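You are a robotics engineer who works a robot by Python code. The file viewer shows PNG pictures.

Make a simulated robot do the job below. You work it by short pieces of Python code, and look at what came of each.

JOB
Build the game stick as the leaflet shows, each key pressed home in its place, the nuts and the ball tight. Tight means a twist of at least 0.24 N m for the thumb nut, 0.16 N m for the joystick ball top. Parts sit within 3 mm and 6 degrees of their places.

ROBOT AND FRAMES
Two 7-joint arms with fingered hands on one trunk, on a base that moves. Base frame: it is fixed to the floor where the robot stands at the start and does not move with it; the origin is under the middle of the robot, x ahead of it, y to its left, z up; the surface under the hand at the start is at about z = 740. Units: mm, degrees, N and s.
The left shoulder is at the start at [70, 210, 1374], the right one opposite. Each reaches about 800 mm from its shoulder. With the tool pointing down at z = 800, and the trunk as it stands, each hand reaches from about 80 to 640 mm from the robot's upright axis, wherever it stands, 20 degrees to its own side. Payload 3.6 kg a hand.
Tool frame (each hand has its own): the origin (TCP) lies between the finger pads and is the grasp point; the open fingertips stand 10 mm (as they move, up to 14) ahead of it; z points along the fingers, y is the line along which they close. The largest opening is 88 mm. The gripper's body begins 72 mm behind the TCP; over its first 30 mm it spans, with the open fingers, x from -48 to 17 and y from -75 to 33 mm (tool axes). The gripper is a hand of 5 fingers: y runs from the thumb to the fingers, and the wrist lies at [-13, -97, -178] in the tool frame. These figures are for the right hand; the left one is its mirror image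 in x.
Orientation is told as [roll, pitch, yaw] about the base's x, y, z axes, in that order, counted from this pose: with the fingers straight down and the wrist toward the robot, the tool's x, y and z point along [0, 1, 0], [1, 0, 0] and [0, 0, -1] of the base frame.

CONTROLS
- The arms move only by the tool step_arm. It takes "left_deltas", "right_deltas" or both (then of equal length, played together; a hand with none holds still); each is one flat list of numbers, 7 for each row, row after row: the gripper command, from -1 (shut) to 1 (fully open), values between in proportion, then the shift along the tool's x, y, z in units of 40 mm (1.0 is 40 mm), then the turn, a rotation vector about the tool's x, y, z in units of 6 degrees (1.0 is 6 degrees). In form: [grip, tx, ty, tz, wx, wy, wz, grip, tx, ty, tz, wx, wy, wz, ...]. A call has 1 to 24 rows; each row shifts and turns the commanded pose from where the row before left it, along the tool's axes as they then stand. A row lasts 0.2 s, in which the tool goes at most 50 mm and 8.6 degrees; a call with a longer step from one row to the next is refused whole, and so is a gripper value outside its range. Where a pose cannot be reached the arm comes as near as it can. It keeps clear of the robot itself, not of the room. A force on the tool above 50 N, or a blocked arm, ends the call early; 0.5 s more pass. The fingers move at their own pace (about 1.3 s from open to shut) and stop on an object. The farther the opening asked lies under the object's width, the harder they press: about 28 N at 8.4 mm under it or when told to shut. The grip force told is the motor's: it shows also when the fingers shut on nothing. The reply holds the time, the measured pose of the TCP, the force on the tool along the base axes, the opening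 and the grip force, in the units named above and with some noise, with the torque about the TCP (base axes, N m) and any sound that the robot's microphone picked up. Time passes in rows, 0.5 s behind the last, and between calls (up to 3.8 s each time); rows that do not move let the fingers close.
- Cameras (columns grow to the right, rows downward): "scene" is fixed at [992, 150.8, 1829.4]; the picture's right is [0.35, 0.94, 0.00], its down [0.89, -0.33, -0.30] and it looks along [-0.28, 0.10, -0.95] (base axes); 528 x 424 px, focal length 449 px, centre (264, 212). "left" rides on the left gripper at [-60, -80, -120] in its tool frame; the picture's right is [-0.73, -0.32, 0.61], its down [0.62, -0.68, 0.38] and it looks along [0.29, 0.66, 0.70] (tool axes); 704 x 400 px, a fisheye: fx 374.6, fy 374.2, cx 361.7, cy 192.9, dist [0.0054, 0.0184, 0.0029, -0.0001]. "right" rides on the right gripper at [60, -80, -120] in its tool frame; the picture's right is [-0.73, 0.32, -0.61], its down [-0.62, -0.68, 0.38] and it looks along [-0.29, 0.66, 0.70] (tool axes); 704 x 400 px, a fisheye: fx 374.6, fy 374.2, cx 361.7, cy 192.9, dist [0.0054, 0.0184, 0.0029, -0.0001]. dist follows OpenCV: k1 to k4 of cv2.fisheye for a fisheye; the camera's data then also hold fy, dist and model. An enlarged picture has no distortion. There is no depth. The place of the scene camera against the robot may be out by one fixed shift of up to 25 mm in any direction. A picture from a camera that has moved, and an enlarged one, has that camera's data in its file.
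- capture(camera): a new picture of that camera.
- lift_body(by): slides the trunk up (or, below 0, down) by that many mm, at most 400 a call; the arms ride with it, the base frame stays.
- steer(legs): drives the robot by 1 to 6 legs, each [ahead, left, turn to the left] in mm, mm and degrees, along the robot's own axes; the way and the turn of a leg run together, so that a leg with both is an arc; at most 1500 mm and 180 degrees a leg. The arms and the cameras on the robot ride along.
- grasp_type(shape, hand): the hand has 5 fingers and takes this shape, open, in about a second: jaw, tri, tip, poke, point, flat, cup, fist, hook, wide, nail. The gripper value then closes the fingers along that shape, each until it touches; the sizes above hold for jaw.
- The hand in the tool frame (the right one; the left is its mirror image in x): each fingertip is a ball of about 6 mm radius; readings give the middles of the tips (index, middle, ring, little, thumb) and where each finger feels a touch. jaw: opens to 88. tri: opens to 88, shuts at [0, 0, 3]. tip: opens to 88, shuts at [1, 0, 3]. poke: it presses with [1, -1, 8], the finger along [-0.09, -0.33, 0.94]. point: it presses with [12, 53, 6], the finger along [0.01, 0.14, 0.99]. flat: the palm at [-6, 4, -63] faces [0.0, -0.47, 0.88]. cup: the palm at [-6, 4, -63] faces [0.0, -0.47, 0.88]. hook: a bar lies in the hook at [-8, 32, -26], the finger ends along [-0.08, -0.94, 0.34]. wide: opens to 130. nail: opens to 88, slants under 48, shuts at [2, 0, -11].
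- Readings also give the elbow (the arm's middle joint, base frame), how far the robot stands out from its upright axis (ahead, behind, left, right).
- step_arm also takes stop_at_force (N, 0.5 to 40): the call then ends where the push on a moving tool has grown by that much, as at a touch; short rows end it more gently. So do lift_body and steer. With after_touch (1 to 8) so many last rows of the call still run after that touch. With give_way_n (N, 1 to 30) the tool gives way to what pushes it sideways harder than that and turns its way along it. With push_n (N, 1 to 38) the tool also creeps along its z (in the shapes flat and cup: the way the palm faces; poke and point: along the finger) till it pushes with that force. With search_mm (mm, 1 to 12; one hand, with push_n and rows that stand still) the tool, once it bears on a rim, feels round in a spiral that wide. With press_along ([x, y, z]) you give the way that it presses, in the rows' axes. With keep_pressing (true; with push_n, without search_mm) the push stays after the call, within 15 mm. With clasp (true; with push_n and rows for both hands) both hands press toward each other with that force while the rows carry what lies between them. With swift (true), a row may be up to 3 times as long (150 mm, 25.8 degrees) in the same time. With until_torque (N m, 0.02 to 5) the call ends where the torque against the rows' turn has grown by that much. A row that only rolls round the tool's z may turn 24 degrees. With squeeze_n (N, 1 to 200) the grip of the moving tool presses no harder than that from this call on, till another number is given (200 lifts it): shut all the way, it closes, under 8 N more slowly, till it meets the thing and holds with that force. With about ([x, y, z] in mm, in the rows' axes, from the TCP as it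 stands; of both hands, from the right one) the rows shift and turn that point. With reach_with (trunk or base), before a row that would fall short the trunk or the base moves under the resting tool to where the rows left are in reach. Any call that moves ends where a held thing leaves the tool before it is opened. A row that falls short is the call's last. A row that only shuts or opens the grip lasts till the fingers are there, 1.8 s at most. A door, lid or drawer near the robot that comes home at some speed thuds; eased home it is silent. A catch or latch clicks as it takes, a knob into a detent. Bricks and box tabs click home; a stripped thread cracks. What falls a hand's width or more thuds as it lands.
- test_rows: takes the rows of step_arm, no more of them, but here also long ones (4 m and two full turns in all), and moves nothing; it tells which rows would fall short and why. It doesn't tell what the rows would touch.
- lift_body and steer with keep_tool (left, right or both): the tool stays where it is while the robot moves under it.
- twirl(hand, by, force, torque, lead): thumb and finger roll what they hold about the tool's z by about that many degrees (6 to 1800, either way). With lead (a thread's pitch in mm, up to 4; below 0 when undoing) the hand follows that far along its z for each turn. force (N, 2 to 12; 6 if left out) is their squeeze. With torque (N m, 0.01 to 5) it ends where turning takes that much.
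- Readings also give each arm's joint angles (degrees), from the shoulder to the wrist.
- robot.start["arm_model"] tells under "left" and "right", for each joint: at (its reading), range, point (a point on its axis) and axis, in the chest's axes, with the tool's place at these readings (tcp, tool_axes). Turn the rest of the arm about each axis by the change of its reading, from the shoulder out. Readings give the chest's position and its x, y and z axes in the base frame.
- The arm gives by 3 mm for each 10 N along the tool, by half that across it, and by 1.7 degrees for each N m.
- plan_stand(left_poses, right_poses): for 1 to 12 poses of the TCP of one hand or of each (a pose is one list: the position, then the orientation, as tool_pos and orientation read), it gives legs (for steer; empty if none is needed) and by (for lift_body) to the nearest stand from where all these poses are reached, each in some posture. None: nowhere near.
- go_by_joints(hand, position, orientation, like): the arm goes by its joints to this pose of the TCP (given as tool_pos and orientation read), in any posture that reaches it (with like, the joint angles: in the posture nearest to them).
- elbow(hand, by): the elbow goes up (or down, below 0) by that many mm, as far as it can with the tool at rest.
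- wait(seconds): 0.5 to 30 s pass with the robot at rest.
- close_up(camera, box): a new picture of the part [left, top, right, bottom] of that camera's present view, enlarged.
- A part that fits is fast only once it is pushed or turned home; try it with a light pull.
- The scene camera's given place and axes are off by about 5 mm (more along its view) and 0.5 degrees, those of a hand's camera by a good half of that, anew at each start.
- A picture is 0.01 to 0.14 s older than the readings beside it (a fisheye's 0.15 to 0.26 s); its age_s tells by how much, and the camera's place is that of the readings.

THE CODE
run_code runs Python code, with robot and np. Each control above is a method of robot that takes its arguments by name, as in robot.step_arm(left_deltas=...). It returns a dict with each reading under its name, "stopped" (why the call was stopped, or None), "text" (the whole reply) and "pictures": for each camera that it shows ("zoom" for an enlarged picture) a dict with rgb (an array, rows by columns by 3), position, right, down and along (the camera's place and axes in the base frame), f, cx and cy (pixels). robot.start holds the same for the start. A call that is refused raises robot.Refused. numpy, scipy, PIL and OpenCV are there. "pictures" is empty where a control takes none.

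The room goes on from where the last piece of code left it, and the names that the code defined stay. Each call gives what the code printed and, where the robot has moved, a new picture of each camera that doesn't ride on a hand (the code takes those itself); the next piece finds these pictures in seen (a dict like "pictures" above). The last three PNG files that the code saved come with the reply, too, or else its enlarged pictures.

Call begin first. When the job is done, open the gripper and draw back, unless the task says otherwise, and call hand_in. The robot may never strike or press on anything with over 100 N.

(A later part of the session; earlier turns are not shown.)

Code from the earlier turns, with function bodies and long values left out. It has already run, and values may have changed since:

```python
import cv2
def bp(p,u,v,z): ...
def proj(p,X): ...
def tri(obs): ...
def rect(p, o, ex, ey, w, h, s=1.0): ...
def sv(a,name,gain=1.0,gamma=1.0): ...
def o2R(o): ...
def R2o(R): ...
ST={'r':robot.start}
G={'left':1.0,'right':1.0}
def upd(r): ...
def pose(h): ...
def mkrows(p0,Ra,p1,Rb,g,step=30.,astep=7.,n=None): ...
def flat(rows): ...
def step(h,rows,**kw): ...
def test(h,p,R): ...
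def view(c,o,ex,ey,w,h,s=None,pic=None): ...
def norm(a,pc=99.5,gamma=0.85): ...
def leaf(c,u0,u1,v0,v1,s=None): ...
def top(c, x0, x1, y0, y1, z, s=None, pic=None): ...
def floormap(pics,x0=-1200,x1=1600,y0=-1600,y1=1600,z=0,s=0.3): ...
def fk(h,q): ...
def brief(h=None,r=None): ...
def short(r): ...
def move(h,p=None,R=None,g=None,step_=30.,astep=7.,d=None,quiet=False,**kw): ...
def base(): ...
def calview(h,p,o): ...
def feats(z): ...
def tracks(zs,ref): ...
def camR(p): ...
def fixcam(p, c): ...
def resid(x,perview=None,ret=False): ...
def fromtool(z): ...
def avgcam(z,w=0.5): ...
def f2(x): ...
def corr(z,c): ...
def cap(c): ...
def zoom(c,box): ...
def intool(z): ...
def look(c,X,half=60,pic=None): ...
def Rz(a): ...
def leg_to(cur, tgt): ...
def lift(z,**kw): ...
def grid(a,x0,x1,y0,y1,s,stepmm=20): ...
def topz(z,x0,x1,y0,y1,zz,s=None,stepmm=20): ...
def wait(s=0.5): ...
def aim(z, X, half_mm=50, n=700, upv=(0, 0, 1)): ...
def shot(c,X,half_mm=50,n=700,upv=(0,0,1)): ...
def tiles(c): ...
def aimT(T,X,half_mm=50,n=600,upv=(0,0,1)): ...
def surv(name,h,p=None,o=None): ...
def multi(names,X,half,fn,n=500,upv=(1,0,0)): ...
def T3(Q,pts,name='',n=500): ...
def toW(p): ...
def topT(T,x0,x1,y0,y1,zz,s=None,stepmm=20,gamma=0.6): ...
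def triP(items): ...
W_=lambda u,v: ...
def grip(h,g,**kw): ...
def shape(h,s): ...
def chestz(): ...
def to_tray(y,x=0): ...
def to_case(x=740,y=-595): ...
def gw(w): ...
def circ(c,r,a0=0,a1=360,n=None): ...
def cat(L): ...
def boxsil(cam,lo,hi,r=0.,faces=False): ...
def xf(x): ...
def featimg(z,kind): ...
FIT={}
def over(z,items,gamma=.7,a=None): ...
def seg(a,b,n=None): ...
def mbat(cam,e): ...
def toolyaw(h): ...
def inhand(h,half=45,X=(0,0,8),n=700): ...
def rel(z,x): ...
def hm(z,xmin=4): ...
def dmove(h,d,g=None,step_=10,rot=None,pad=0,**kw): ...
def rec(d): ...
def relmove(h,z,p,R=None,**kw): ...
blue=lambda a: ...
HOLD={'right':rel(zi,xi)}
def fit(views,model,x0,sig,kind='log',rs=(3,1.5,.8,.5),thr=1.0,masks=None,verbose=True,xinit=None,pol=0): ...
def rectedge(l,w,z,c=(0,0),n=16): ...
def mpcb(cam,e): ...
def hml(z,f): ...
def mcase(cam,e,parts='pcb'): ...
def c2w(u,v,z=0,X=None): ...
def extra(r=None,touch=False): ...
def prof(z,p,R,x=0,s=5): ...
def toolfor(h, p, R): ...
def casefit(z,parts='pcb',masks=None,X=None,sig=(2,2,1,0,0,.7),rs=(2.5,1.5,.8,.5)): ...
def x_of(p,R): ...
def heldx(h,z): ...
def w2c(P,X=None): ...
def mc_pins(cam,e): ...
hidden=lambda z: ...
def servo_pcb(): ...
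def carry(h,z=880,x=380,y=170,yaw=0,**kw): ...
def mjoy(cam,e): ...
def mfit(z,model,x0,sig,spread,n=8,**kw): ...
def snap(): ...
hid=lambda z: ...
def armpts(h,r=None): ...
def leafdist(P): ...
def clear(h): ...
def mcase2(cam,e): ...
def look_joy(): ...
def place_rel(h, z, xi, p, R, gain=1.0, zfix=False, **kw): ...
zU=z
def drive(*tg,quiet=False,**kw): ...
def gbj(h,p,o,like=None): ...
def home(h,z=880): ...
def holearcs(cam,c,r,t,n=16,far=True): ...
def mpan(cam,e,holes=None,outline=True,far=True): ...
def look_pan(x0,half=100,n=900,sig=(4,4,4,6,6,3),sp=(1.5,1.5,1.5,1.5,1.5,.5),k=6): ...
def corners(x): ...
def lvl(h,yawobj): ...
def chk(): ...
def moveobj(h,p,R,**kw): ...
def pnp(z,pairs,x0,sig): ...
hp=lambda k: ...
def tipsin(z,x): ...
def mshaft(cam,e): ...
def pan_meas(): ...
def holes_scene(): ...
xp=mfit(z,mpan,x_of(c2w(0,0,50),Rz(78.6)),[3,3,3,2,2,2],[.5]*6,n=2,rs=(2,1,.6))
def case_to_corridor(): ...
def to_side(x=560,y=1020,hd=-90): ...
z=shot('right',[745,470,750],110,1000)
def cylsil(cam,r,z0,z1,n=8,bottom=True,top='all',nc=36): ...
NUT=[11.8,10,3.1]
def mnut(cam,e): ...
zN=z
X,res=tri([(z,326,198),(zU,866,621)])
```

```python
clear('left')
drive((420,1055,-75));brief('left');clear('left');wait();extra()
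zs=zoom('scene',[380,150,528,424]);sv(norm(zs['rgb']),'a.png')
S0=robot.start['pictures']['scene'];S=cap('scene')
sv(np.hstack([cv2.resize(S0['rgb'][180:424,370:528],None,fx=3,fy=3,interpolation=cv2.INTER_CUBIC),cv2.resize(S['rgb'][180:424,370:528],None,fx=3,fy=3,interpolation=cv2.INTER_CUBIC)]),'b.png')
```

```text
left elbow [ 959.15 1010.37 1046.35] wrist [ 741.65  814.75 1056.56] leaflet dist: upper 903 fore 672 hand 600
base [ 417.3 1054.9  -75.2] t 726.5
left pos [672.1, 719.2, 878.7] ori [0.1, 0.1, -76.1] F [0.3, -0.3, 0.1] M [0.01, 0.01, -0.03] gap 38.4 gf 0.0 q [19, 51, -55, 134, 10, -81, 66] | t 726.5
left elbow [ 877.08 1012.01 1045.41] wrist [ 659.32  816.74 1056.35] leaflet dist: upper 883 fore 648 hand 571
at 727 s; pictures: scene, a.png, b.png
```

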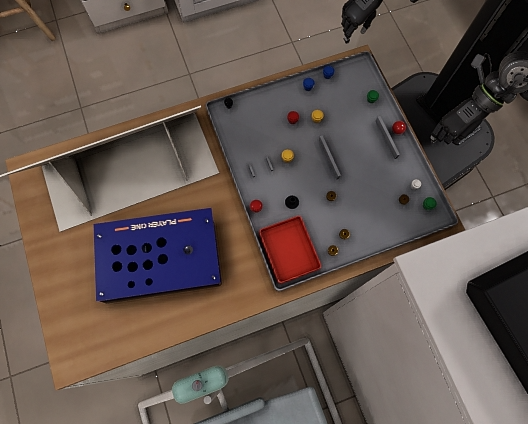

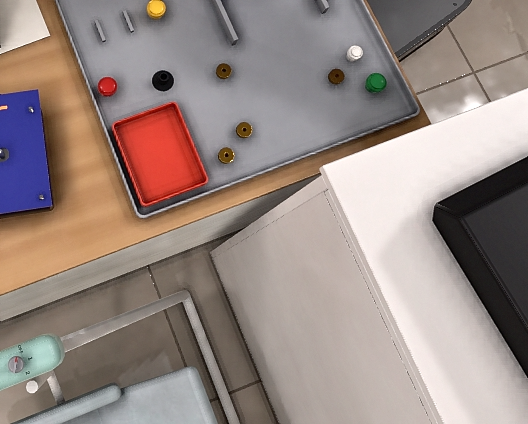

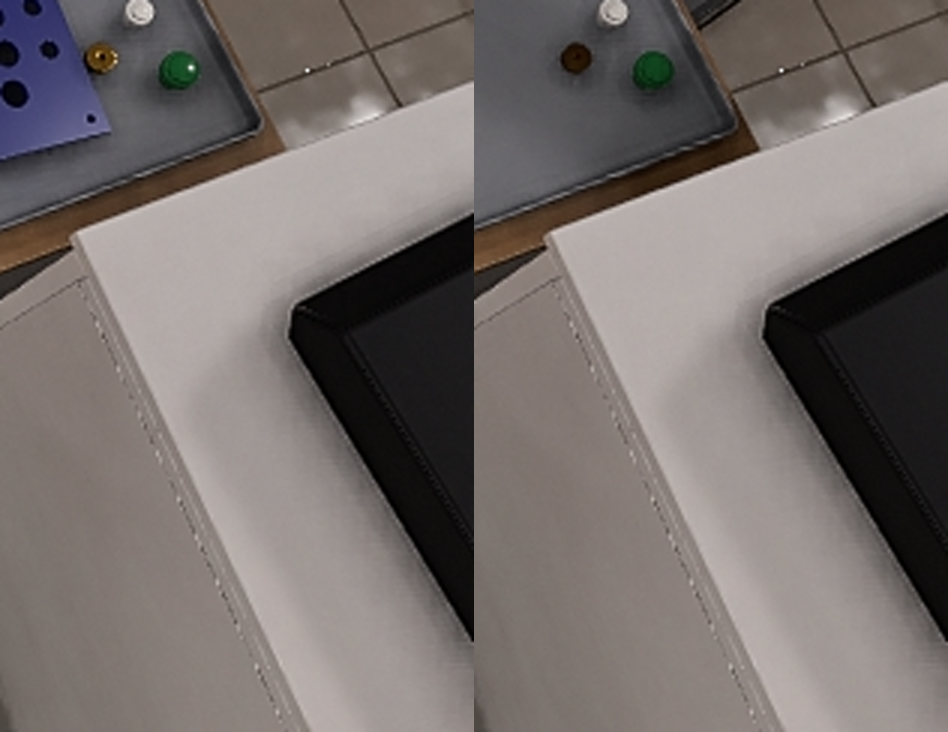

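```python
def boxdist(P,lo,hi): 
    P=np.array(P,float);return np.linalg.norm(P-np.clip(P,lo,hi),axis=-1)
def clear(h,verbose=True):
    pts,p,R=armpts(h);t=np.linspace(0,1,8)[:,None]
    segs=[a+(b-a)*t for a,b in[(pts[1],pts[3]),(pts[3],pts[5]),(pts[5],p)]]
    dl=[leafdist(s).min() for s in segs];dc=[boxdist(s,[920,420,0],[1600,960,1070]).min() for s in segs]
    if verbose or min(dl[:2]+dc[:2])<110:print(h,'elbow',pts[3].round(),'wrist',pts[5].round(),'leaflet',np.round(dl),'counter',np.round(dc))
    return min(dl[:2]+dc[:2])
drive((330,1120,-75),quiet=True);drive((330,1120,-45),quiet=True);drive((340,1050,-45));clear('left');clear('right')
NUTS=dict(A=(766,612),B=(821,399),C=(689,450),D=(792,442))
def hmask(z,xlim=8):
    s=1 if z['cam']=='right' else -1
    return lambda P:s*((P-z['tp'])@z['tR'])[:,0]<-xlim
move('right',[600,520,860],[0,0,-45]);move('right',[689,450,800],[0,0,-45]);clear('right');wait()
z=shot('right',[689,450,750],35,600)
x=mfit([z,zN],mnut,[689,450,745.3,0,0,0]+NUT,[3,3,2,0,0,0,1,2,1],[1.5,1.5,0],n=5,rs=(2,1.2,.6))
x=fit(z,mnut,x,[3,3,.01,0,0,0,1,2,1],rs=(2,1.2,.6))
sv(over(z,[(mnut,x)]),'a.png')
```

```text
base [ 338.8 1051.5  -45.3] t 733.0
left elbow [ 760. 1242. 1046.] wrist [ 669.  964. 1057.] leaflet [982. 793. 743.] counter [324. 240. 192.]
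right elbow [ 126.  655. 1030.] wrist [ 411.  715. 1055.] leaflet [569. 531. 467.] counter [699. 509. 432.]
right pos [599.9, 519.1, 857.9] ori [0.0, 0.0, -45.0] F [0.3, -0.5, -0.6] M [0.04, 0.02, -0.02] gap 38.3 gf 0.0 q [30, 35, -44, 97, 21, -68, 43] | t 734.9
right pos [689.8, 450.5, 802.5] ori [-0.1, 0.0, -45.0] F [0.0, 1.3, -0.8] M [-0.01, 0.01, 0.01] gap 38.3 gf 0.1 q [45, 16, -46, 52, 23, -48, 30] | t 736.7
right elbow [ 354.  639. 1043.] wrist [610. 511. 982.] leaflet [468. 341. 339.] counter [566. 310. 232.]
mfit [688.98 455.1  752.99   0.     0.     0.    11.59   9.48   3.14] inl 139 0.77
fit [689.14 455.24 752.99   0.     0.     0.    11.53   9.32   3.17] inl 71/90 sd [0.09 0.25 0.01 0.11 0.48 0.11]
at 737 s; pictures: scene, a.png
```

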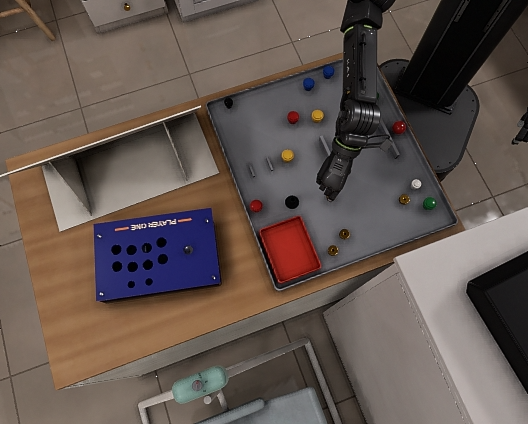

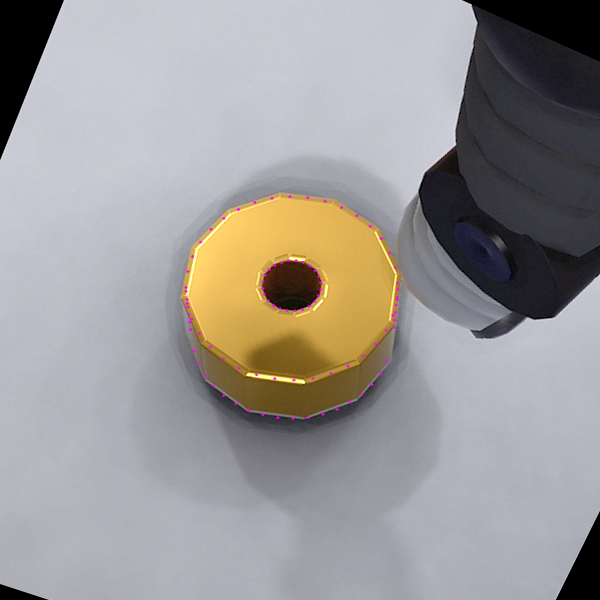

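```python
qU=aim(zU,[689.6,451,752],25,500)
x=mfit([z,qU],mnut,[689.5,451,748,0,0,0]+NUT,[3,3,3,0,0,0,1,2,1],[1,1,1],n=6,rs=(1.5,1,.6))
print(tri([(z,292,285),(zU,527,508)]))
sv(np.hstack([over(qU,[(mnut,x)],gamma=.5),norm(aim(zU,[820.5,400,752],25,500)['rgb'],gamma=.6),cv2.resize(over(z,[(mnut,x)]),(500,500))]),'a.png')
```

```text
mfit [689.69 452.38 747.96   0.     0.     0.    12.06   9.41   3.25] inl 141 0.78
(array([689.8 , 452.32, 757.12]), array([0.24, 0.24]))
at 737 s; pictures: a.png
```

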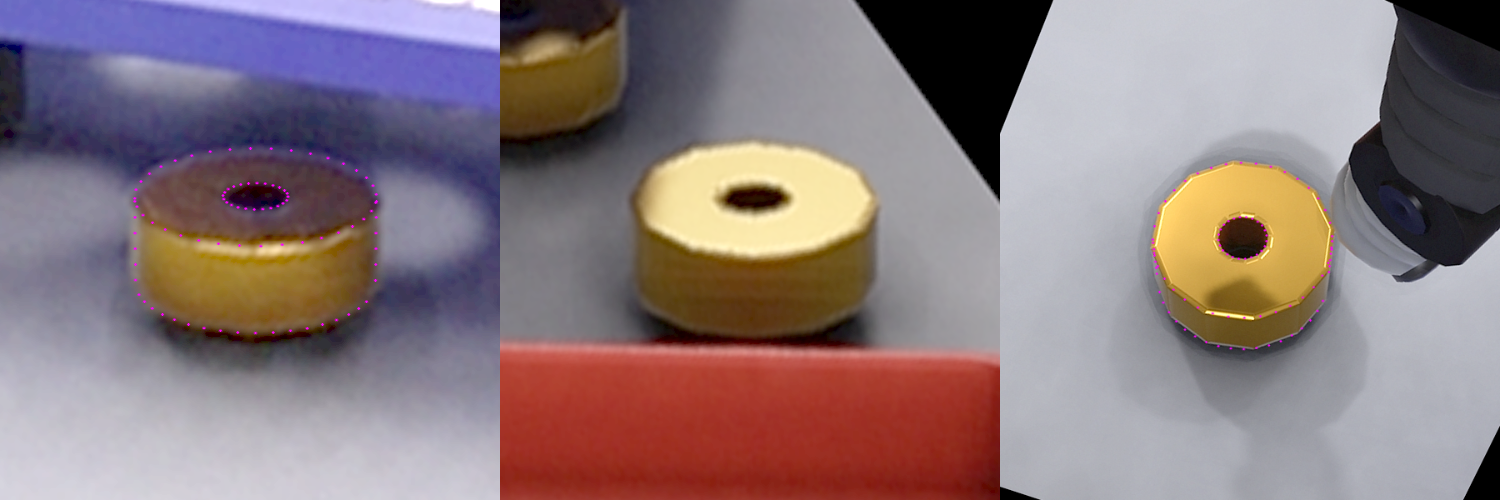

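```python
NUT=[12.0,12.0,3.2]
def mnut(cam,e):
    r,h,ri=e if len(e) else NUT
    return cat(cylsil(cam,r,2.6,h,6)+[circ([0,0,h],ri,n=24)])
ZT=745.3
def locate(h,model,xy,z0=None,half=32,sp=1.5,n=4,sig=3,kind='log',rs=(2.5,1.5,.8,.5),hz=10):
    z0=ZT if z0 is None else z0
    wait();z=shot(h,[xy[0],xy[1],z0+hz],half,600)
    x=mfit(z,model,[xy[0],xy[1],z0,0,0,0],[sig,sig,.5,0,0,0],[sp,sp],n=n,rs=rs,kind=kind,masks=[hmask(z,9)])
    return z,x
def held_fit(h,model,zt,half=32,kind='log',sig=(1.5,1,1.5,4,4,0),x0=None,z=None,n=4):
    if z is None:wait();z=inhand(h,half,X=(0,0,zt*.5),n=600)
    if x0 is None:x0=[*(z['tp']+z['tR']@np.array([0,-.5,zt])),0,0,0]
    x=mfit(z,model,x0,sig,[.8,.8,.8,1,1],n=n,rs=(2,1.2,.8,.5),kind=kind,masks=[thumbmask(z)])
    HOLD[h]=rel(z,x);print('in hand',HOLD[h][0],'tilt',x[3:5]);return z,x
def thumbmask(z):
    # hide what lies behind the thumb and its ball, seen from this hand's camera
    h=z['cam'];tips=np.array(ST['r'][h+'_fingertips']);t=tips[4];s=1 if h=='right' else -1
    caps=[(t,t+[0,-8,-13],8),(t+[0,-8,-13],t+[0,-9,-42],10.5),(t*[0,.5,0]+[0,-18,-52],np.array([s*3,-28,-80]),17)]
    c=z['tR'].T@(z['position']-z['tp'])
    def f(P):
        Q=(P-z['tp'])@z['tR'];D=Q-c;L=np.linalg.norm(D,axis=1);D=D/L[:,None];m=np.zeros(len(P),bool)
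        for a,b,r in caps:
            for k in np.linspace(0,1,6):
                w=a+(b-a)*k-c;al=D@w;m|=(np.linalg.norm(w-al[:,None]*D,axis=1)<r)&(al<L+4)
        return m
    return f
def pick(h,model,xy,yaw,width,gh,squeeze=8,z0=None,kind='log',top=14,gapx=13,off=(0,-.5),lift_=35):
    z0=ZT if z0 is None else z0
    zt=gh+2.9
    hov=z0+max(top+9+6,zt+14)
    move(h,[xy[0],xy[1],hov+45],[0,0,yaw],g=gw(width+gapx),quiet=True);clear(h,False)
    move(h,[xy[0],xy[1],hov],[0,0,yaw],step_=15,quiet=True)
    Rt=o2R([0,0,yaw]);o=-(Rt@np.array([off[0],off[1],0]))
    for it in range(3):
        z,x=locate(h,model,xy,z0,kind=kind,hz=top*.7);xy=x[:2]
        if FIT['inl']<.55:sv(over(z,[(model,x)]),'a.png');raise RuntimeError('poor fit')
        d=x[:3]+o-z['tp']
        if np.hypot(*d[:2])<1.6:break
        dmove(h,[d[0],d[1],0],pad=1)
    relmove(h,z,x[:3]+o+[0,0,zt],Rt,step_=3,stop_at_force=2.5);brief(h)
    grip(h,-1,squeeze_n=squeeze);print('gap',ST['r'][h+'_finger_gap'],ST['r'].get(h+'_touch'))
    dmove(h,[0,0,8],step_=2);dmove(h,[0,0,lift_-8],step_=10)
    zi,xi=held_fit(h,model,zt,kind=kind)
    return over(z,[(model,x)]),over(zi,[(model,xi)])
a,b=pick('right',mnut,(689.8,452.3),-45,24,7.2,top=12)
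sv(np.hstack([a,b]),'a.png')
```

```text
mfit [689.35 451.27 745.42   0.     0.     0.  ] inl 62 0.82
right pos [689.5, 452.5, 756.4] ori [-0.1, 0.1, -45.0] F [0.4, -0.1, 0.7] M [0.01, 0.0, 0.05] gap 38.0 gf 0.0 q [46, 11, -46, 37, 23, -38, 26] | t 741.8
gap 22.0 [[-1.3, 12.1, 3.2], None, None, None, [-0.9, -13.4, 2.2]]
mfit [687.13 450.82 781.55  -0.11   0.47   0.  ] inl 49 0.83
in hand [-1.1  -0.86  9.49] tilt [-0.11  0.47]
at 746 s; pictures: scene, a.png
```

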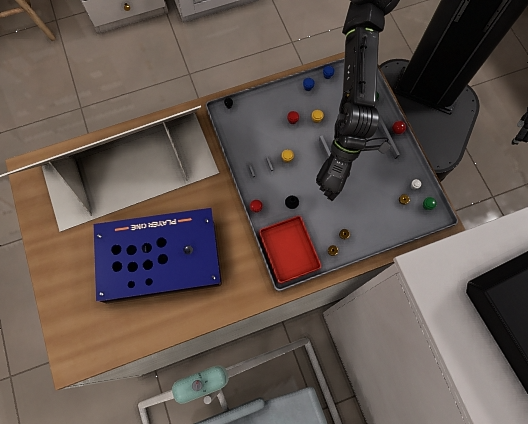

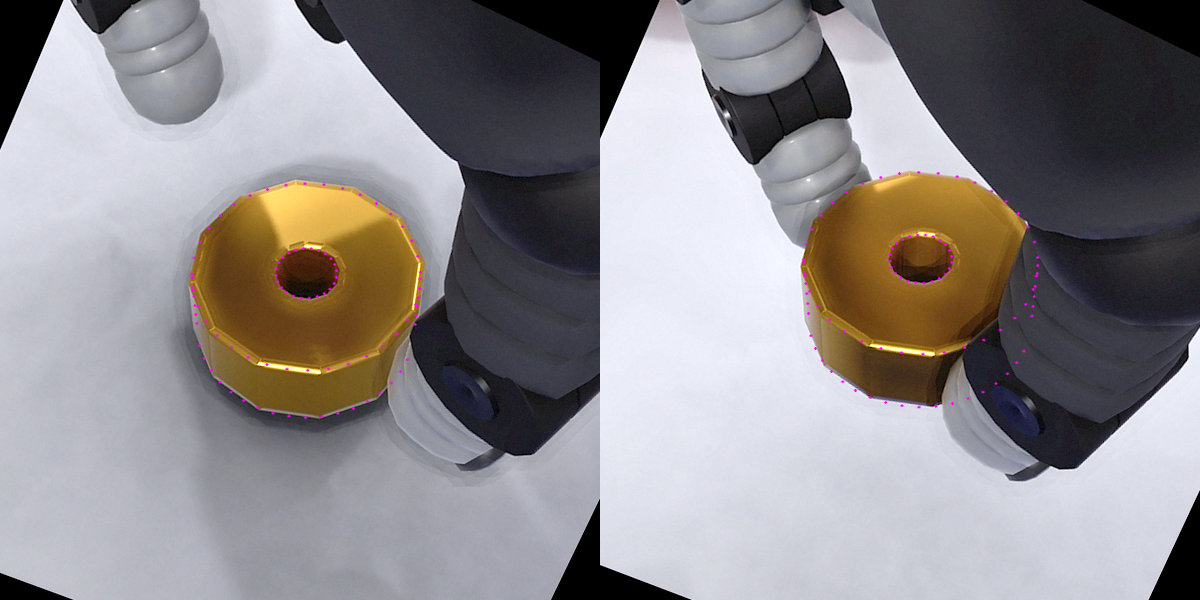

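```python
dmove('right',[0,0,70],step_=20);carry('right',quiet=True,x=400,z=860)
S=cap('scene')
PX=dict(nutA=(404,199.5,757),nutB=(333,250.5,757),nutD=(344.5,234,757),white=(416.5,183.5,772),greenF=(430,203,772),greenN=(373,96,772),ball=(400,127,762),blue1=(328.5,71,772),blue2=(308.5,83.5,772),red1=(293,117,772),yel1=(318,115,772),yel2=(288,155,772),red2=(255.5,205.5,772),black=(228.5,102,772),dust=(292,202,755))
POS={k:bp(S,*v)[:2] for k,v in PX.items()};print({k:v.round().tolist() for k,v in POS.items()})
move('left',[740,680,860],[0,0,-25]);clear('left')
a,b=pick('left',mnut,(766,612),-18,24,7.2,top=12)
sv(np.hstack([a,b]),'a.png');clear('left')
```

```text
{'nutA': [766.0, 611.0], 'nutB': [826.0, 392.0], 'nutD': [797.0, 434.0], 'white': [742.0, 653.0], 'greenF': [800.0, 662.0], 'greenN': [474.0, 655.0], 'ball': [580.0, 688.0], 'blue1': [360.0, 573.0], 'blue2': [378.0, 506.0], 'red1': [459.0, 430.0], 'yel1': [476.0, 494.0], 'yel2': [556.0, 377.0], 'red2': [656.0, 252.0], 'black': [357.0, 284.0], 'dust': [674.0, 344.0]}
left pos [739.8, 681.6, 859.9] ori [-0.1, 0.0, -25.1] F [0.4, 0.6, -0.6] M [0.0, 0.0, 0.01] gap 38.4 gf 0.2 q [79, 13, -113, 88, 41, -75, 113] | t 753.7
left elbow [ 780.  963. 1171.] wrist [ 655.  734. 1039.] leaflet [839. 566. 556.] counter [172. 172. 182.]
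mfit [765.61 611.31 745.27   0.     0.     0.  ] inl 21 0.25
Traceback (most recent call last):
  File "code103", line 7, in <module>
    a,b=pick('left',mnut,(766,612),-18,24,7.2,top=12)
        ~~~~^^^^^^^^^^^^^^^^^^^^^^^^^^^^^^^^^^^^^^^^^
  File "code102", line 38, in pick
    if FIT['inl']<.55:sv(over(z,[(model,x)]),'a.png');raise RuntimeError('poor fit')
                                                      ^^^^^^^^^^^^^^^^^^^^^^^^^^^^^^
RuntimeError: poor fit
at 757 s; pictures: scene, a.png
```

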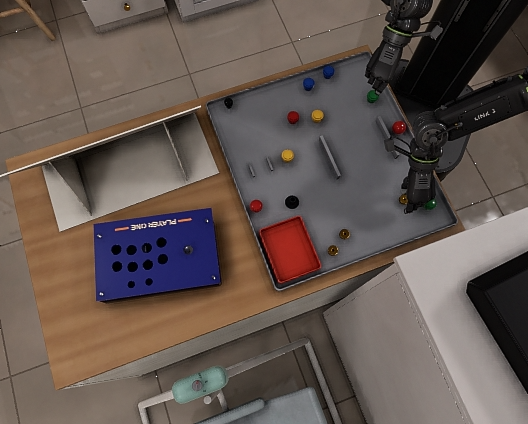

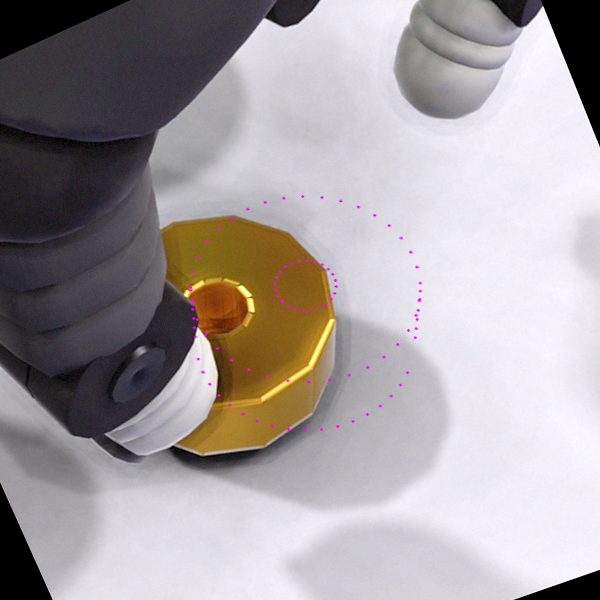

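```python
def coarse(z,model,x0,rad=12,stp=.6,kind='log',mask=None):
    f=featimg(z,kind);f=cv2.GaussianBlur(f,(0,0),1.5).reshape(f.shape)
    gx=np.gradient(f,axis=1);gy=np.gradient(f,axis=0)
    p,R=xf(x0);P,T=model(R.T@(z['position']-p),x0[6:]);P=P@R.T+p;T=T@R.T
    q=proj(z,P);t=proj(z,P+T*.1)-q;t/=np.linalg.norm(t,axis=1)[:,None];n=np.stack([-t[:,1],t[:,0]],1)
    g=np.arange(-rad,rad+.01,stp);D=np.stack(np.meshgrid(g,g),-1).reshape(-1,2);D=np.c_[D,np.zeros(len(D))]
    Q=proj(z,P[None]+D[:,None]);H,W=f.shape[:2];u=np.clip(Q[...,0].round().astype(int),0,W-1);v=np.clip(Q[...,1].round().astype(int),0,H-1)
    a=np.linalg.norm(gx[v,u]*n[None,:,0,None]+gy[v,u]*n[None,:,1,None],axis=-1);b=np.linalg.norm(gx[v,u]*t[None,:,0,None]+gy[v,u]*t[None,:,1,None],axis=-1)
    sc=np.sqrt(np.clip(a-b,0,12)).mean(1)
    x=np.array(x0,float);x[:3]+=D[sc.argmax()];return x
def locate(h,model,xy,z0=None,half=36,rad=12,kind='log',rs=(1.5,.8,.5),hz=10):
    z0=ZT if z0 is None else z0
    wait();z=shot(h,[xy[0],xy[1],z0+hz],half,600)
    x0=coarse(z,model,np.array([xy[0],xy[1],z0,0,0,0.]),rad,kind=kind)
    x=mfit(z,model,x0,[2,2,.5,0,0,0],[.5,.5],n=2,rs=rs,kind=kind,masks=[thumbmask(z)])
    return z,x
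def pick(h,model,xy,yaw,width,gh,squeeze=8,z0=None,kind='log',top=14,gapx=13,off=(0,-.5),lift_=35,minfit=.55):
    z0=ZT if z0 is None else z0
    zt=gh+2.9
    hov=z0+max(top+9+7,zt+14)
    p=pose(h)[0]
    if np.hypot(p[0]-xy[0],p[1]-xy[1])>20:
        move(h,[xy[0],xy[1],max(hov+50,830)],[0,0,yaw],g=gw(width+gapx),quiet=True);clear(h,False)
    move(h,[xy[0],xy[1],hov+12],[0,0,yaw],g=gw(width+gapx),step_=15,quiet=True)
    Rt=o2R([0,0,yaw]);o=-(Rt@np.array([off[0],off[1],0]))
    for it in range(4):
        z,x=locate(h,model,xy,z0,kind=kind,hz=top*.7,rad=12 if it==0 else 3);xy=x[:2]
        if FIT['inl']<minfit:sv(over(z,[(model,x)]),'a.png');raise RuntimeError('poor fit')
        d=x[:3]+o+[0,0,hov-z0]-z['tp']
        if it and np.hypot(*d[:2])<1.7:break
        dmove(h,d,step_=6,pad=1)
    relmove(h,z,x[:3]+o+[0,0,zt],Rt,step_=3,stop_at_force=2.5);brief(h)
    grip(h,-1,squeeze_n=squeeze);print('gap',ST['r'][h+'_finger_gap'],ST['r'].get(h+'_touch'))
    dmove(h,[0,0,8],step_=2);dmove(h,[0,0,lift_-8],step_=10)
    zi,xi=held_fit(h,model,zt,kind=kind)
    return np.hstack([cv2.resize(over(z,[(model,x)]),(450,450)),cv2.resize(over(zi,[(model,xi)]),(450,450))])
sv(pick('left',mnut,(761,619),-15,24,7.2,top=12),'a.png');clear('left')
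```

```text
mfit [761.02 619.04 745.35   0.     0.     0.  ] inl 64 0.85
mfit [760.42 619.25 745.28   0.     0.     0.  ] inl 70 0.88
left pos [760.0, 618.2, 758.0] ori [-0.1, 0.0, -15.0] F [-0.6, 0.0, 0.4] M [-0.01, -0.02, -0.02] gap 38.4 gf 0.0 q [57, -9, -96, 33, 29, -62, 98] | t 762.3
gap 23.3 [[-0.3, 13.3, 3.0], None, None, None, [0.5, -10.7, 1.6]]
mfit [762.09 620.92 782.56  -2.49   1.18   0.  ] inl 42 0.79
in hand [ 1.05 -0.25  9.89] tilt [-2.49  1.18]
left elbow [ 693.  924. 1089.] wrist [670. 657. 972.] leaflet [763. 498. 498.] counter [227. 227. 160.]
at 767 s; pictures: scene, a.png
```

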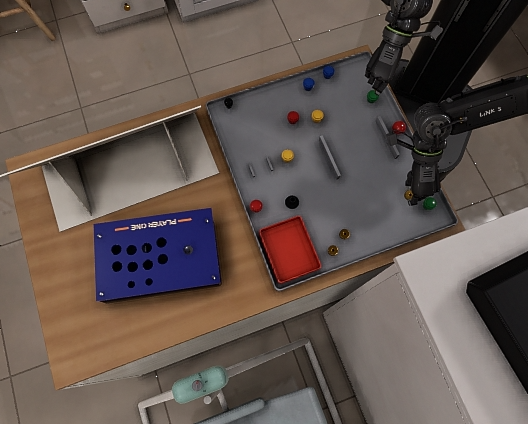

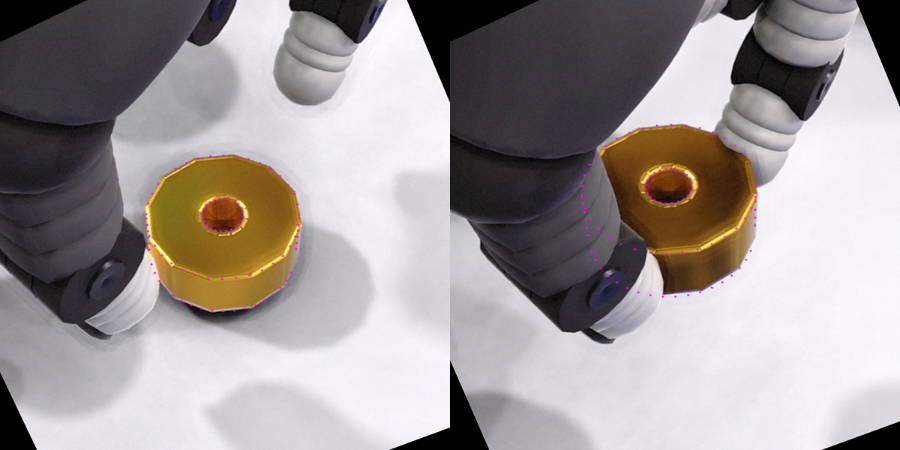

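```python
def carry(h,z=860,x=400,y=170,yaw=0,**kw):
    s=1 if h=='left' else -1
    return move(h,toW([x,s*y,z]),[0,0,base()[2]+yaw],**kw)
dmove('left',[0,0,60],step_=20);carry('left',quiet=True)
def side_to_corridor():
    b=base();drive((200,1250,b[2]),quiet=True);drive((200,1250,0),quiet=True);drive((-180,1200,0),(-180,200,0),quiet=True)
def to_case(x,y,hd):
    b=base()
    drive((-180,b[1],b[2]),quiet=True)
    if abs(b[2])>3:drive((-180,b[1],0),quiet=True)
    drive((-180,-760,0),(200,-800,0),quiet=True);case_stand(x,y,hd)
def case_stand(x,y,hd):
    b=base()
    if b[1]>-740:drive((b[0],-760,b[2]),quiet=True)
    b=base()
    if abs(b[2]-hd)>1.5:drive((b[0],b[1],hd),quiet=True)
    drive((x,-760,hd),quiet=True);drive((x,y-15,hd),quiet=True)
    if np.hypot(*(base()[:2]-[x,y]))>7:drive((x,y,hd),quiet=True)
    print('base',base())
side_to_corridor();to_case(650,-628,115)
STUD=dict(SE=(-126,-68),NE=(-126,68),NW=(126,68),SW=(126,-68))
X=c2w(*STUD['SW'],64.5)
move('right',[X[0]+10,X[1]-120,880],[0,0,108]);move('right',[X[0],X[1],845],[0,0,108],step_=20);clear('right');wait()
z=shot('right',X+[-5,-15,-5],60,900);sv(norm(z['rgb']),'a.png')
```

```text
base [ 652.4 -625.7  115. ]
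right pos [668.0, 14.5, 883.6] ori [-0.1, -0.2, 108.2] F [0.0, -0.1, -0.1] M [0.01, -0.03, 0.02] gap 19.5 gf 3.4 q [30, 44, -37, 95, 29, -66, 40] | t 806.1
right pos [656.8, 139.3, 841.8] ori [0.1, 0.3, 107.7] F [0.3, -0.8, 0.4] M [-0.03, 0.01, 0.04] gap 19.9 gf 3.8 q [51, 26, -39, 42, 36, -46, 15] | t 808.2
right elbow [ 819. -210. 1078.] wrist [ 699.   51. 1021.] leaflet [333. 206. 197.] counter [638. 430. 385.]
at 809 s; pictures: scene, a.png
```

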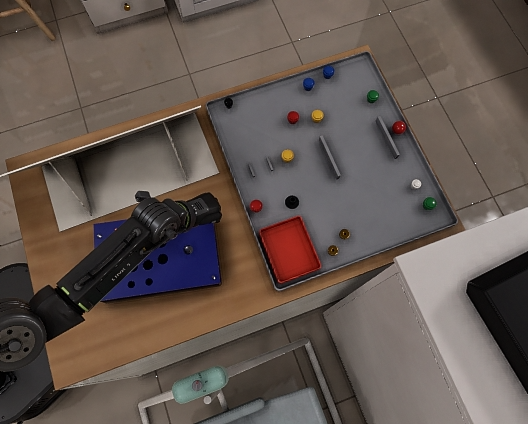

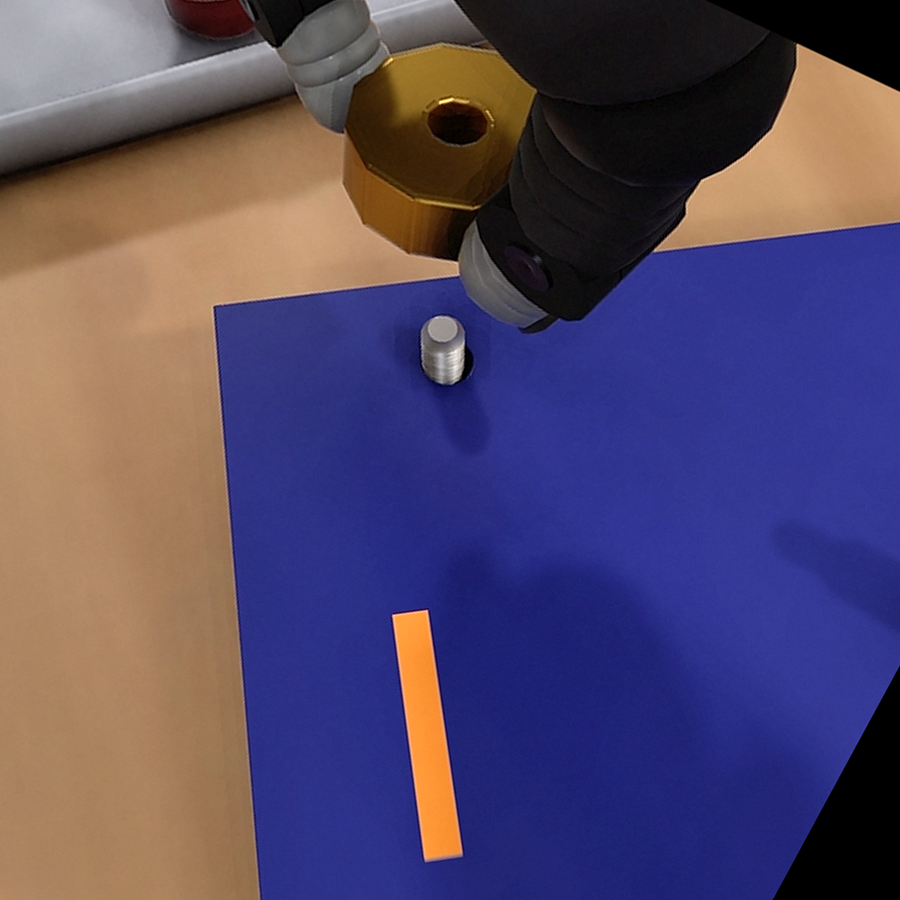

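```python
def mnut12(cam,e):
    R,h,ri=e if len(e) else NUT12
    a=np.radians(np.arange(13)*30.);V=np.stack([np.cos(a),np.sin(a)],1);L=[];face=[]
    for i in range(12):
        n=(V[i]+V[i+1]);n/=np.linalg.norm(n);face.append((cam[:2]-V[i]*R)@n>0)
    for i in range(12):
        if face[i]:L.append(seg([*V[i]*(R-.25),2.75],[*V[i+1]*(R-.25),2.75],5))
        else:L.append(seg([*V[i]*(R-.25),h-.25],[*V[i+1]*(R-.25),h-.25],5))
        if face[i]!=face[i-1]:L.append(seg([*V[i]*R,3.2],[*V[i]*R,h-.7],8))
    az=np.degrees(np.arctan2(cam[1],cam[0]))
    L.append(circ([0,0,h-.2],ri,az-80,az+80,14))
    return cat(L)
NUT12=[12.35,12,3.5]
def nutfit(h,z,x0=None,sig=(1.5,1,1.2,6,6,20),verbose=True):
    if x0 is None:x0=heldx(h,z)
    best=None
    for yw in(0,10,20):
        for tl in([0,0],[5,0],[-5,0],[0,5],[0,-5]):
            xs=np.array(x0,float);xs[5]+=yw;xs[3:5]+=tl
            x=fit(z,mnut12,x0,sig,rs=(2,1.2,.7,.4),masks=[thumbmask(z)],xinit=xs,verbose=False)
            if best is None or FIT['n']>best[0]:best=(FIT['n'],x,FIT['inl'],FIT['sd'])
    x=best[1];HOLD[h]=rel(z,x)
    if verbose:print('nut',x,'inl',best[0],round(best[2],2),'in hand',HOLD[h][0],'sd',best[3])
    return x
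zi=inhand('right',26,X=(0,0,4),n=600);xi=nutfit('right',zi)
print(ST['r']['right_touch'],ST['r']['right_fingertips'],ST['r']['left_gripper_force'],ST['r']['left_finger_gap'])
zl=inhand('left',26,X=(0,0,4),n=600);xl=nutfit('left',zl)
sv(np.hstack([over(zi,[(mnut12,xi)],gamma=.5),over(zl,[(mnut12,xl)],gamma=.5)]),'a.png')
```

```text
nut [658.7  139.22 832.58  -2.99   6.08 170.83] inl 43 0.9 in hand [-1.89 -1.22  9.22] sd [0.44 0.69 0.8  1.62 2.53 3.89]
[[-1.6, 12.5, 3.4], None, None, None, [-0.1, -12.0, 1.4]] [[-0.1, 14.4, 2.6], [-7.5, -2.9, -46.3], [-20.9, -6.2, -52.9], [-31.1, -5.8, -57.5], [0.2, -16.8, 1.9]] 8.1 21.5
nut [ 330.12 -341.42  849.8     4.22   -7.8   137.64] inl 41 0.89 in hand [ 0.81 -0.08  9.73] sd [0.67 0.51 0.84 2.24 1.69 3.09]
at 809 s; pictures: a.png
```

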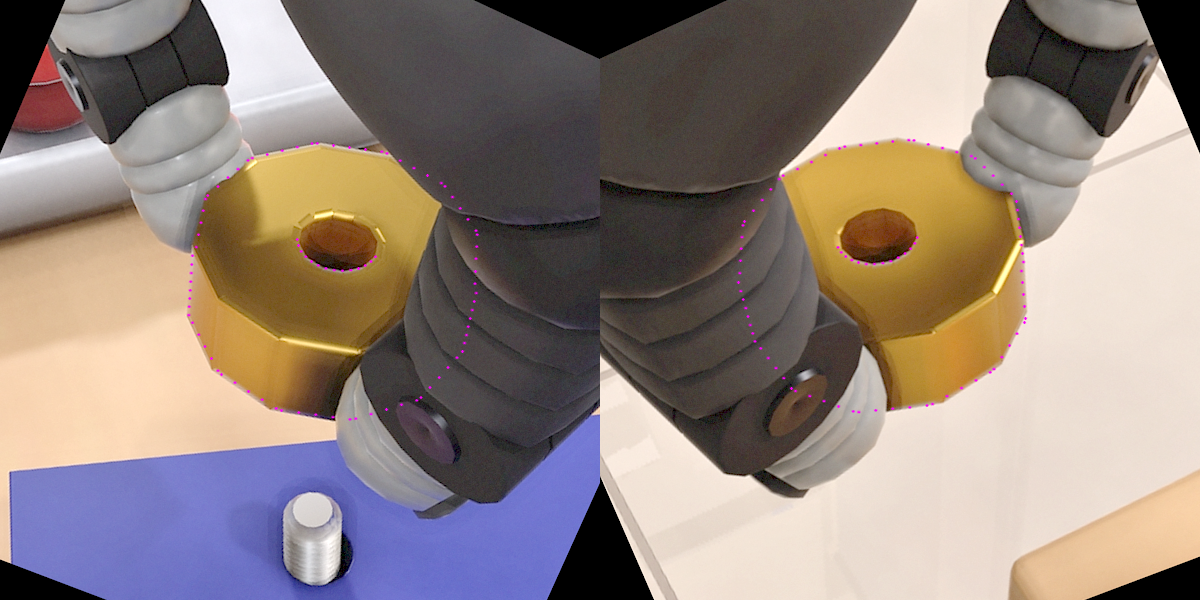

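```python
def mcorner(cam,e):
    L=[mpan(cam,[],holes=[],outline=True)]
    return cat(L)
def mpanB(cam,e,holes=None):
    L=[mpan(cam,[],holes=holes)]
    for (u0,u1,v0,v1) in BARS:L+=[seg([u0,-v0,5.7],[u1,-v0,5.7],10),seg([u0,-v1,5.7],[u1,-v1,5.7],10),seg([u0,-v0,5.7],[u0,-v1,5.7],5),seg([u1,-v0,5.7],[u1,-v1,5.7],5)]
    return cat(L)
XPN=np.array([698.8,.7,790.2,0,0,78.3])
xp=fit(z,lambda c,e:mpan(c,e,holes=[]),XPN,[3,3,.01,0,0,.3],rs=(3,1.5,.6));pp,Rp=xf(xp)
for u,v in[(392,613),(428,609),(462,856),(425,861)]:print(Rp.T@(bp(z,u,v,795.9)-pp))
print('stud top',Rp.T@(bp(z,442,329,804.5)-pp),Rp.T@(bp(z,442,329,806)-pp))
ZP=795.9
T=c2w(93,-74,0)
move('right',[T[0],T[1],825],step_=15,quiet=True)
r=dmove('right',[0,0,-24],step_=2,stop_at_force=2);brief('right')
step('right',[[G['right'],0,0,0,0,0,0]]*3,push_n=2);brief('right')
grip('right',gw(36));dmove('right',[0,0,18],step_=4)
z,x=locate('right',mnut,T,ZP,rad=5);sv(over(z,[(mnut,x)]),'a.png')
```

```text
fit [698.9    0.38 790.2    0.     0.    78.31] inl 31/36 sd [0.42 0.23 0.01 0.21]
[90.35 80.26  5.7 ]
[90.22 75.6   5.7 ]
[59.1  75.79  5.7 ]
[59.16 80.22  5.7 ]
stud top [126.31  68.62  14.3 ] [125.42  68.74  15.8 ]
right pos [647.3, 107.9, 806.7] ori [0.0, 0.2, 107.7] F [-0.5, 0.5, 0.6] M [0.02, 0.0, 0.01] gap 21.5 gf 4.0 q [45, 27, -42, 50, 32, -45, 24] | t 812.7
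  >> stopped in row 12 (right hand): the force on the tool changed by as much as was asked; the commanded pose now lies on the row's line, as far along as the tool got
right pos [647.5, 108.0, 806.8] ori [0.0, 0.2, 107.7] F [-1.0, -0.2, 1.2] M [0.01, -0.01, 0.01] gap 20.9 gf 3.5 q [45, 27, -42, 50, 32, -45, 24] | t 813.7
mfit [651.81 109.35 796.11   0.     0.     0.  ] inl 49 0.7
at 817 s; pictures: scene, a.png
```

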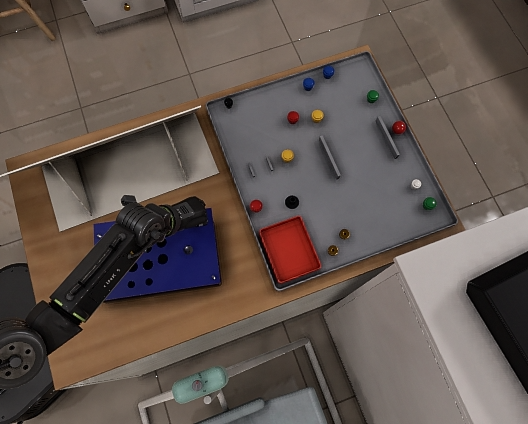

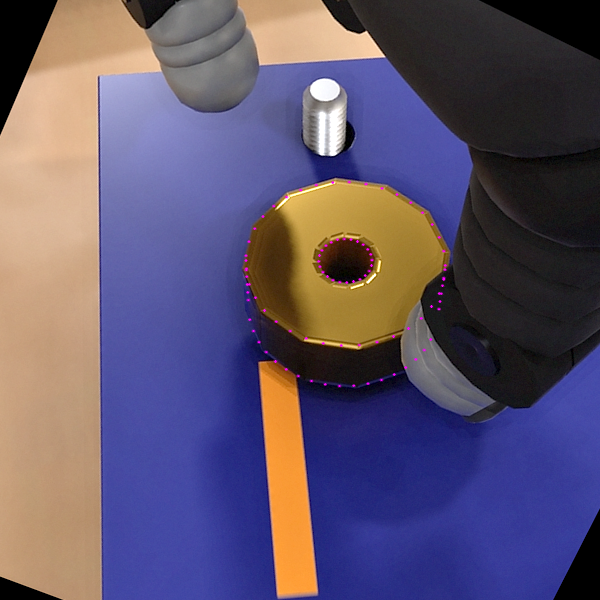

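```python
BARS=[(59.1,90.3,-75.7,-80.2)]
def mstud(cam,e):
    H,rt=e if len(e) else STD_
    a=np.degrees(np.arctan2(cam[1],cam[0]));L=[circ([0,0,H],rt,n=20),circ([0,0,0],3.0,a-60,a+60,8)]
    for s in(-1,1):
        t=np.radians(a+s*89);L.append(seg([3*np.cos(t),3*np.sin(t),1],[3*np.cos(t),3*np.sin(t),H-1.5],12))
    return cat(L)
STD_=[9.5,2.0]
def panfit(z,holes=None,masks=None,x0=None,sig=(2,2,.6,0,0,.15),verbose=False):
    x=fit(z,lambda c,e:mpanB(c,e,holes),XPN if x0 is None else x0,sig,rs=(3,1.5,.8,.5),masks=[thumbmask(z)] if z['cam']!='scene' else None,verbose=verbose);return x
xp=panfit(z,[],verbose=True);pp,Rp=xf(xp)
xs=mfit(z,mstud,np.r_[pp+Rp@[126,68.5,5.7],0,0,0,STD_],[1,1,.01,0,0,0,2,.3],[.3,.3],n=4,rs=(1,.6,.4));print('stud in panel',Rp.T@(xs[:3]-pp))
def flatyaw(z,x,want):
    best=None
    for yw in(0,10,20):
        xx=fit(z,mnut12,np.r_[x[:5],yw],[1,1,.3,0,0,20],rs=(1.2,.7,.4),masks=[thumbmask(z)],verbose=False)
        if best is None or FIT['n']>best[0]:best=(FIT['n'],xx)
    xx=best[1];return xx,want+((xx[5]+15-want+15)%30-15)
x,yw=flatyaw(z,x,108);print(x,yw)
Rt=o2R([0,0,yw])
relmove('right',z,x[:3]+Rt@[0,.6,0]+[0,0,18],Rt,step_=5,pad=1)
z,x2=locate('right',mnut,x,ZP,rad=3);x,_=flatyaw(z,x2,108)
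relmove('right',z,x[:3]+Rt@[0,.6,0]+[0,0,10.5],Rt,step_=3,stop_at_force=2.5);brief('right')
grip('right',-1,squeeze_n=6);print(ST['r']['right_touch']);dmove('right',[0,0,16],step_=3);wait();brief('right')
zi=inhand('right',26,X=(0,0,4),n=600);xi=nutfit('right',zi,x0=np.r_[zi['tp']+[0,0,-10.3],0,0,x[5]])
sv(over(zi,[(mnut12,xi)],gamma=.5),'a.png')
```

```text
fit [699.85   1.07 790.26   0.     0.    78.29] inl 45/50 sd [0.27 0.49 0.53 0.13]
mfit [658.22 138.15 795.96   0.     0.     0.     9.83   1.98] inl 49 0.94
stud in panel [125.78  68.6    5.7 ]
[651.97 109.64 796.17   0.     0.    -0.71] 104.29441363051988
mfit [651.59 108.86 796.05   0.     0.     0.  ] inl 48 0.7
right pos [651.5, 110.3, 807.4] ori [0.3, 0.2, 104.4] F [0.2, 0.2, 0.1] M [0.04, -0.01, 0.01] gap 37.0 gf 0.0 q [45, 27, -42, 50, 30, -46, 28] | t 819.7
[[0.4, 13.0, 3.0], None, None, None, [-0.6, -12.1, 2.1]]
right pos [653.1, 110.0, 821.1] ori [0.3, 0.2, 104.4] F [0.2, -0.4, 0.4] M [0.0, -0.03, 0.01] gap 21.7 gf 5.9 q [45, 29, -41, 54, 30, -49, 28] | t 823.7
nut [651.81 110.93 811.75   0.42  -0.54  20.92] inl 56 0.97 in hand [1.04 0.44 9.64] sd [0.33 0.66 0.77 1.47 1.97 3.21]
at 824 s; pictures: scene, a.png
```

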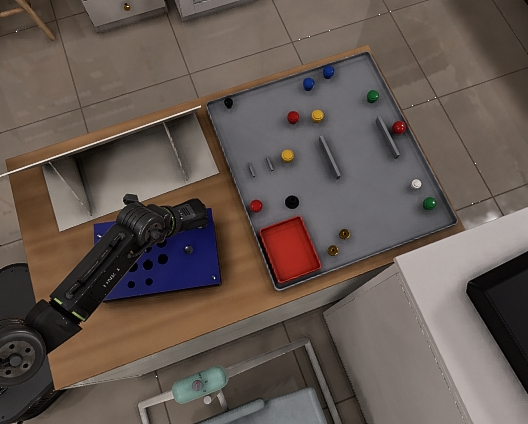

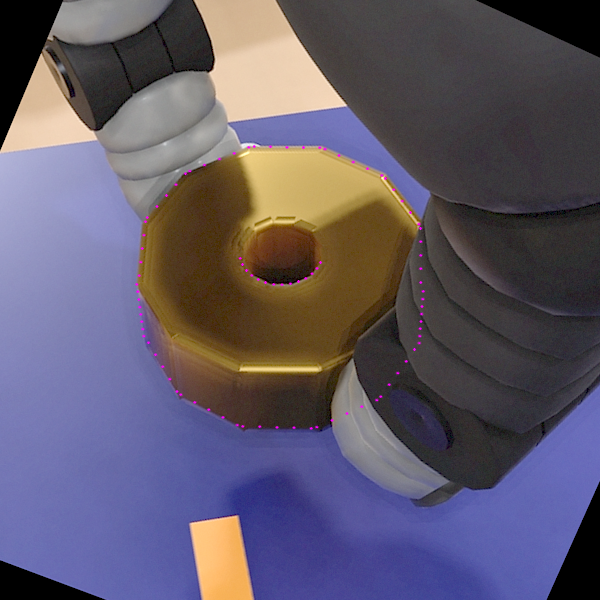

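```python
SP={'SW':np.array([125.8,68.6])}
def nut_meas(h,name,half=50):
    wait();z=shot(h,xf(XPN)[0]+xf(XPN)[1]@np.r_[SP[name],12],half,1000)
    xp=panfit(z,[]);pp,Rp=xf(xp);pin=FIT['inl']
    xi=fit(z,mnut12,heldx(h,z),(.7,.5,.5,3,3,10),rs=(1.5,.8,.4),masks=[thumbmask(z)],verbose=False)
    c=Rp.T@(xi[:3]-pp)-np.r_[SP[name],5.7]
    print('nut-stud',c,'tilt',xi[3:5],'inl',round(pin,2),round(FIT['inl'],2),'in hand',rel(z,xi)[0])
    return z,xp,xi,c
def nut_align(h,name,hz=13,tol=.6):
    for it in range(5):
        z,xp,xi,c=nut_meas(h,name);Rp=xf(xp)[1]
        if np.hypot(*c[:2])<tol:break
        d=-Rp@np.r_[c[:2],0]*(1 if np.hypot(*c[:2])>3 else .85)
        dmove(h,d+[0,0,(hz-c[2])*(abs(hz-c[2])>1.5)],step_=5,pad=1)
    return z,xp,xi,c
p=xf(XPN)[0]+xf(XPN)[1]@np.r_[SP['SW'],0];dmove('right',np.r_[(p-xi[:3])[:2],0],step_=6)
z,xp,xi,c=nut_align('right','SW')
r=dmove('right',[0,0,-9],step_=1,stop_at_force=1.5);brief('right')
z,xp,xi,c=nut_meas('right','SW')
sv(over(z,[(mnut12,xi),(lambda c,e:mpanB(c,e,[]),xp)],gamma=.6)[100:900,100:900],'a.png')
```

```text
nut-stud [-0.25  0.97 17.46] tilt [ 0.25 -0.45] inl 0.97 0.81 in hand [1.15 0.41 9.62]
nut-stud [-0.26  0.19 12.94] tilt [ 0.18 -0.39] inl 0.86 0.88 in hand [1.18 0.42 9.62]
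right pos [659.4, 137.6, 811.2] ori [0.2, 0.3, 104.3] F [0.6, -0.6, -0.8] M [0.01, -0.01, -0.01] gap 21.7 gf 5.6 q [51, 23, -41, 36, 34, -41, 18] | t 828.8
  >> stopped in row 8 (right hand): the force on the tool changed by as much as was asked; the commanded pose now lies on the row's line, as far along as the tool got
nut-stud [-0.04  0.3   5.33] tilt [ 1.07 -0.47] inl 0.83 0.93 in hand [ 1.36 -0.04 10.01]
at 829 s; pictures: scene, a.png
```

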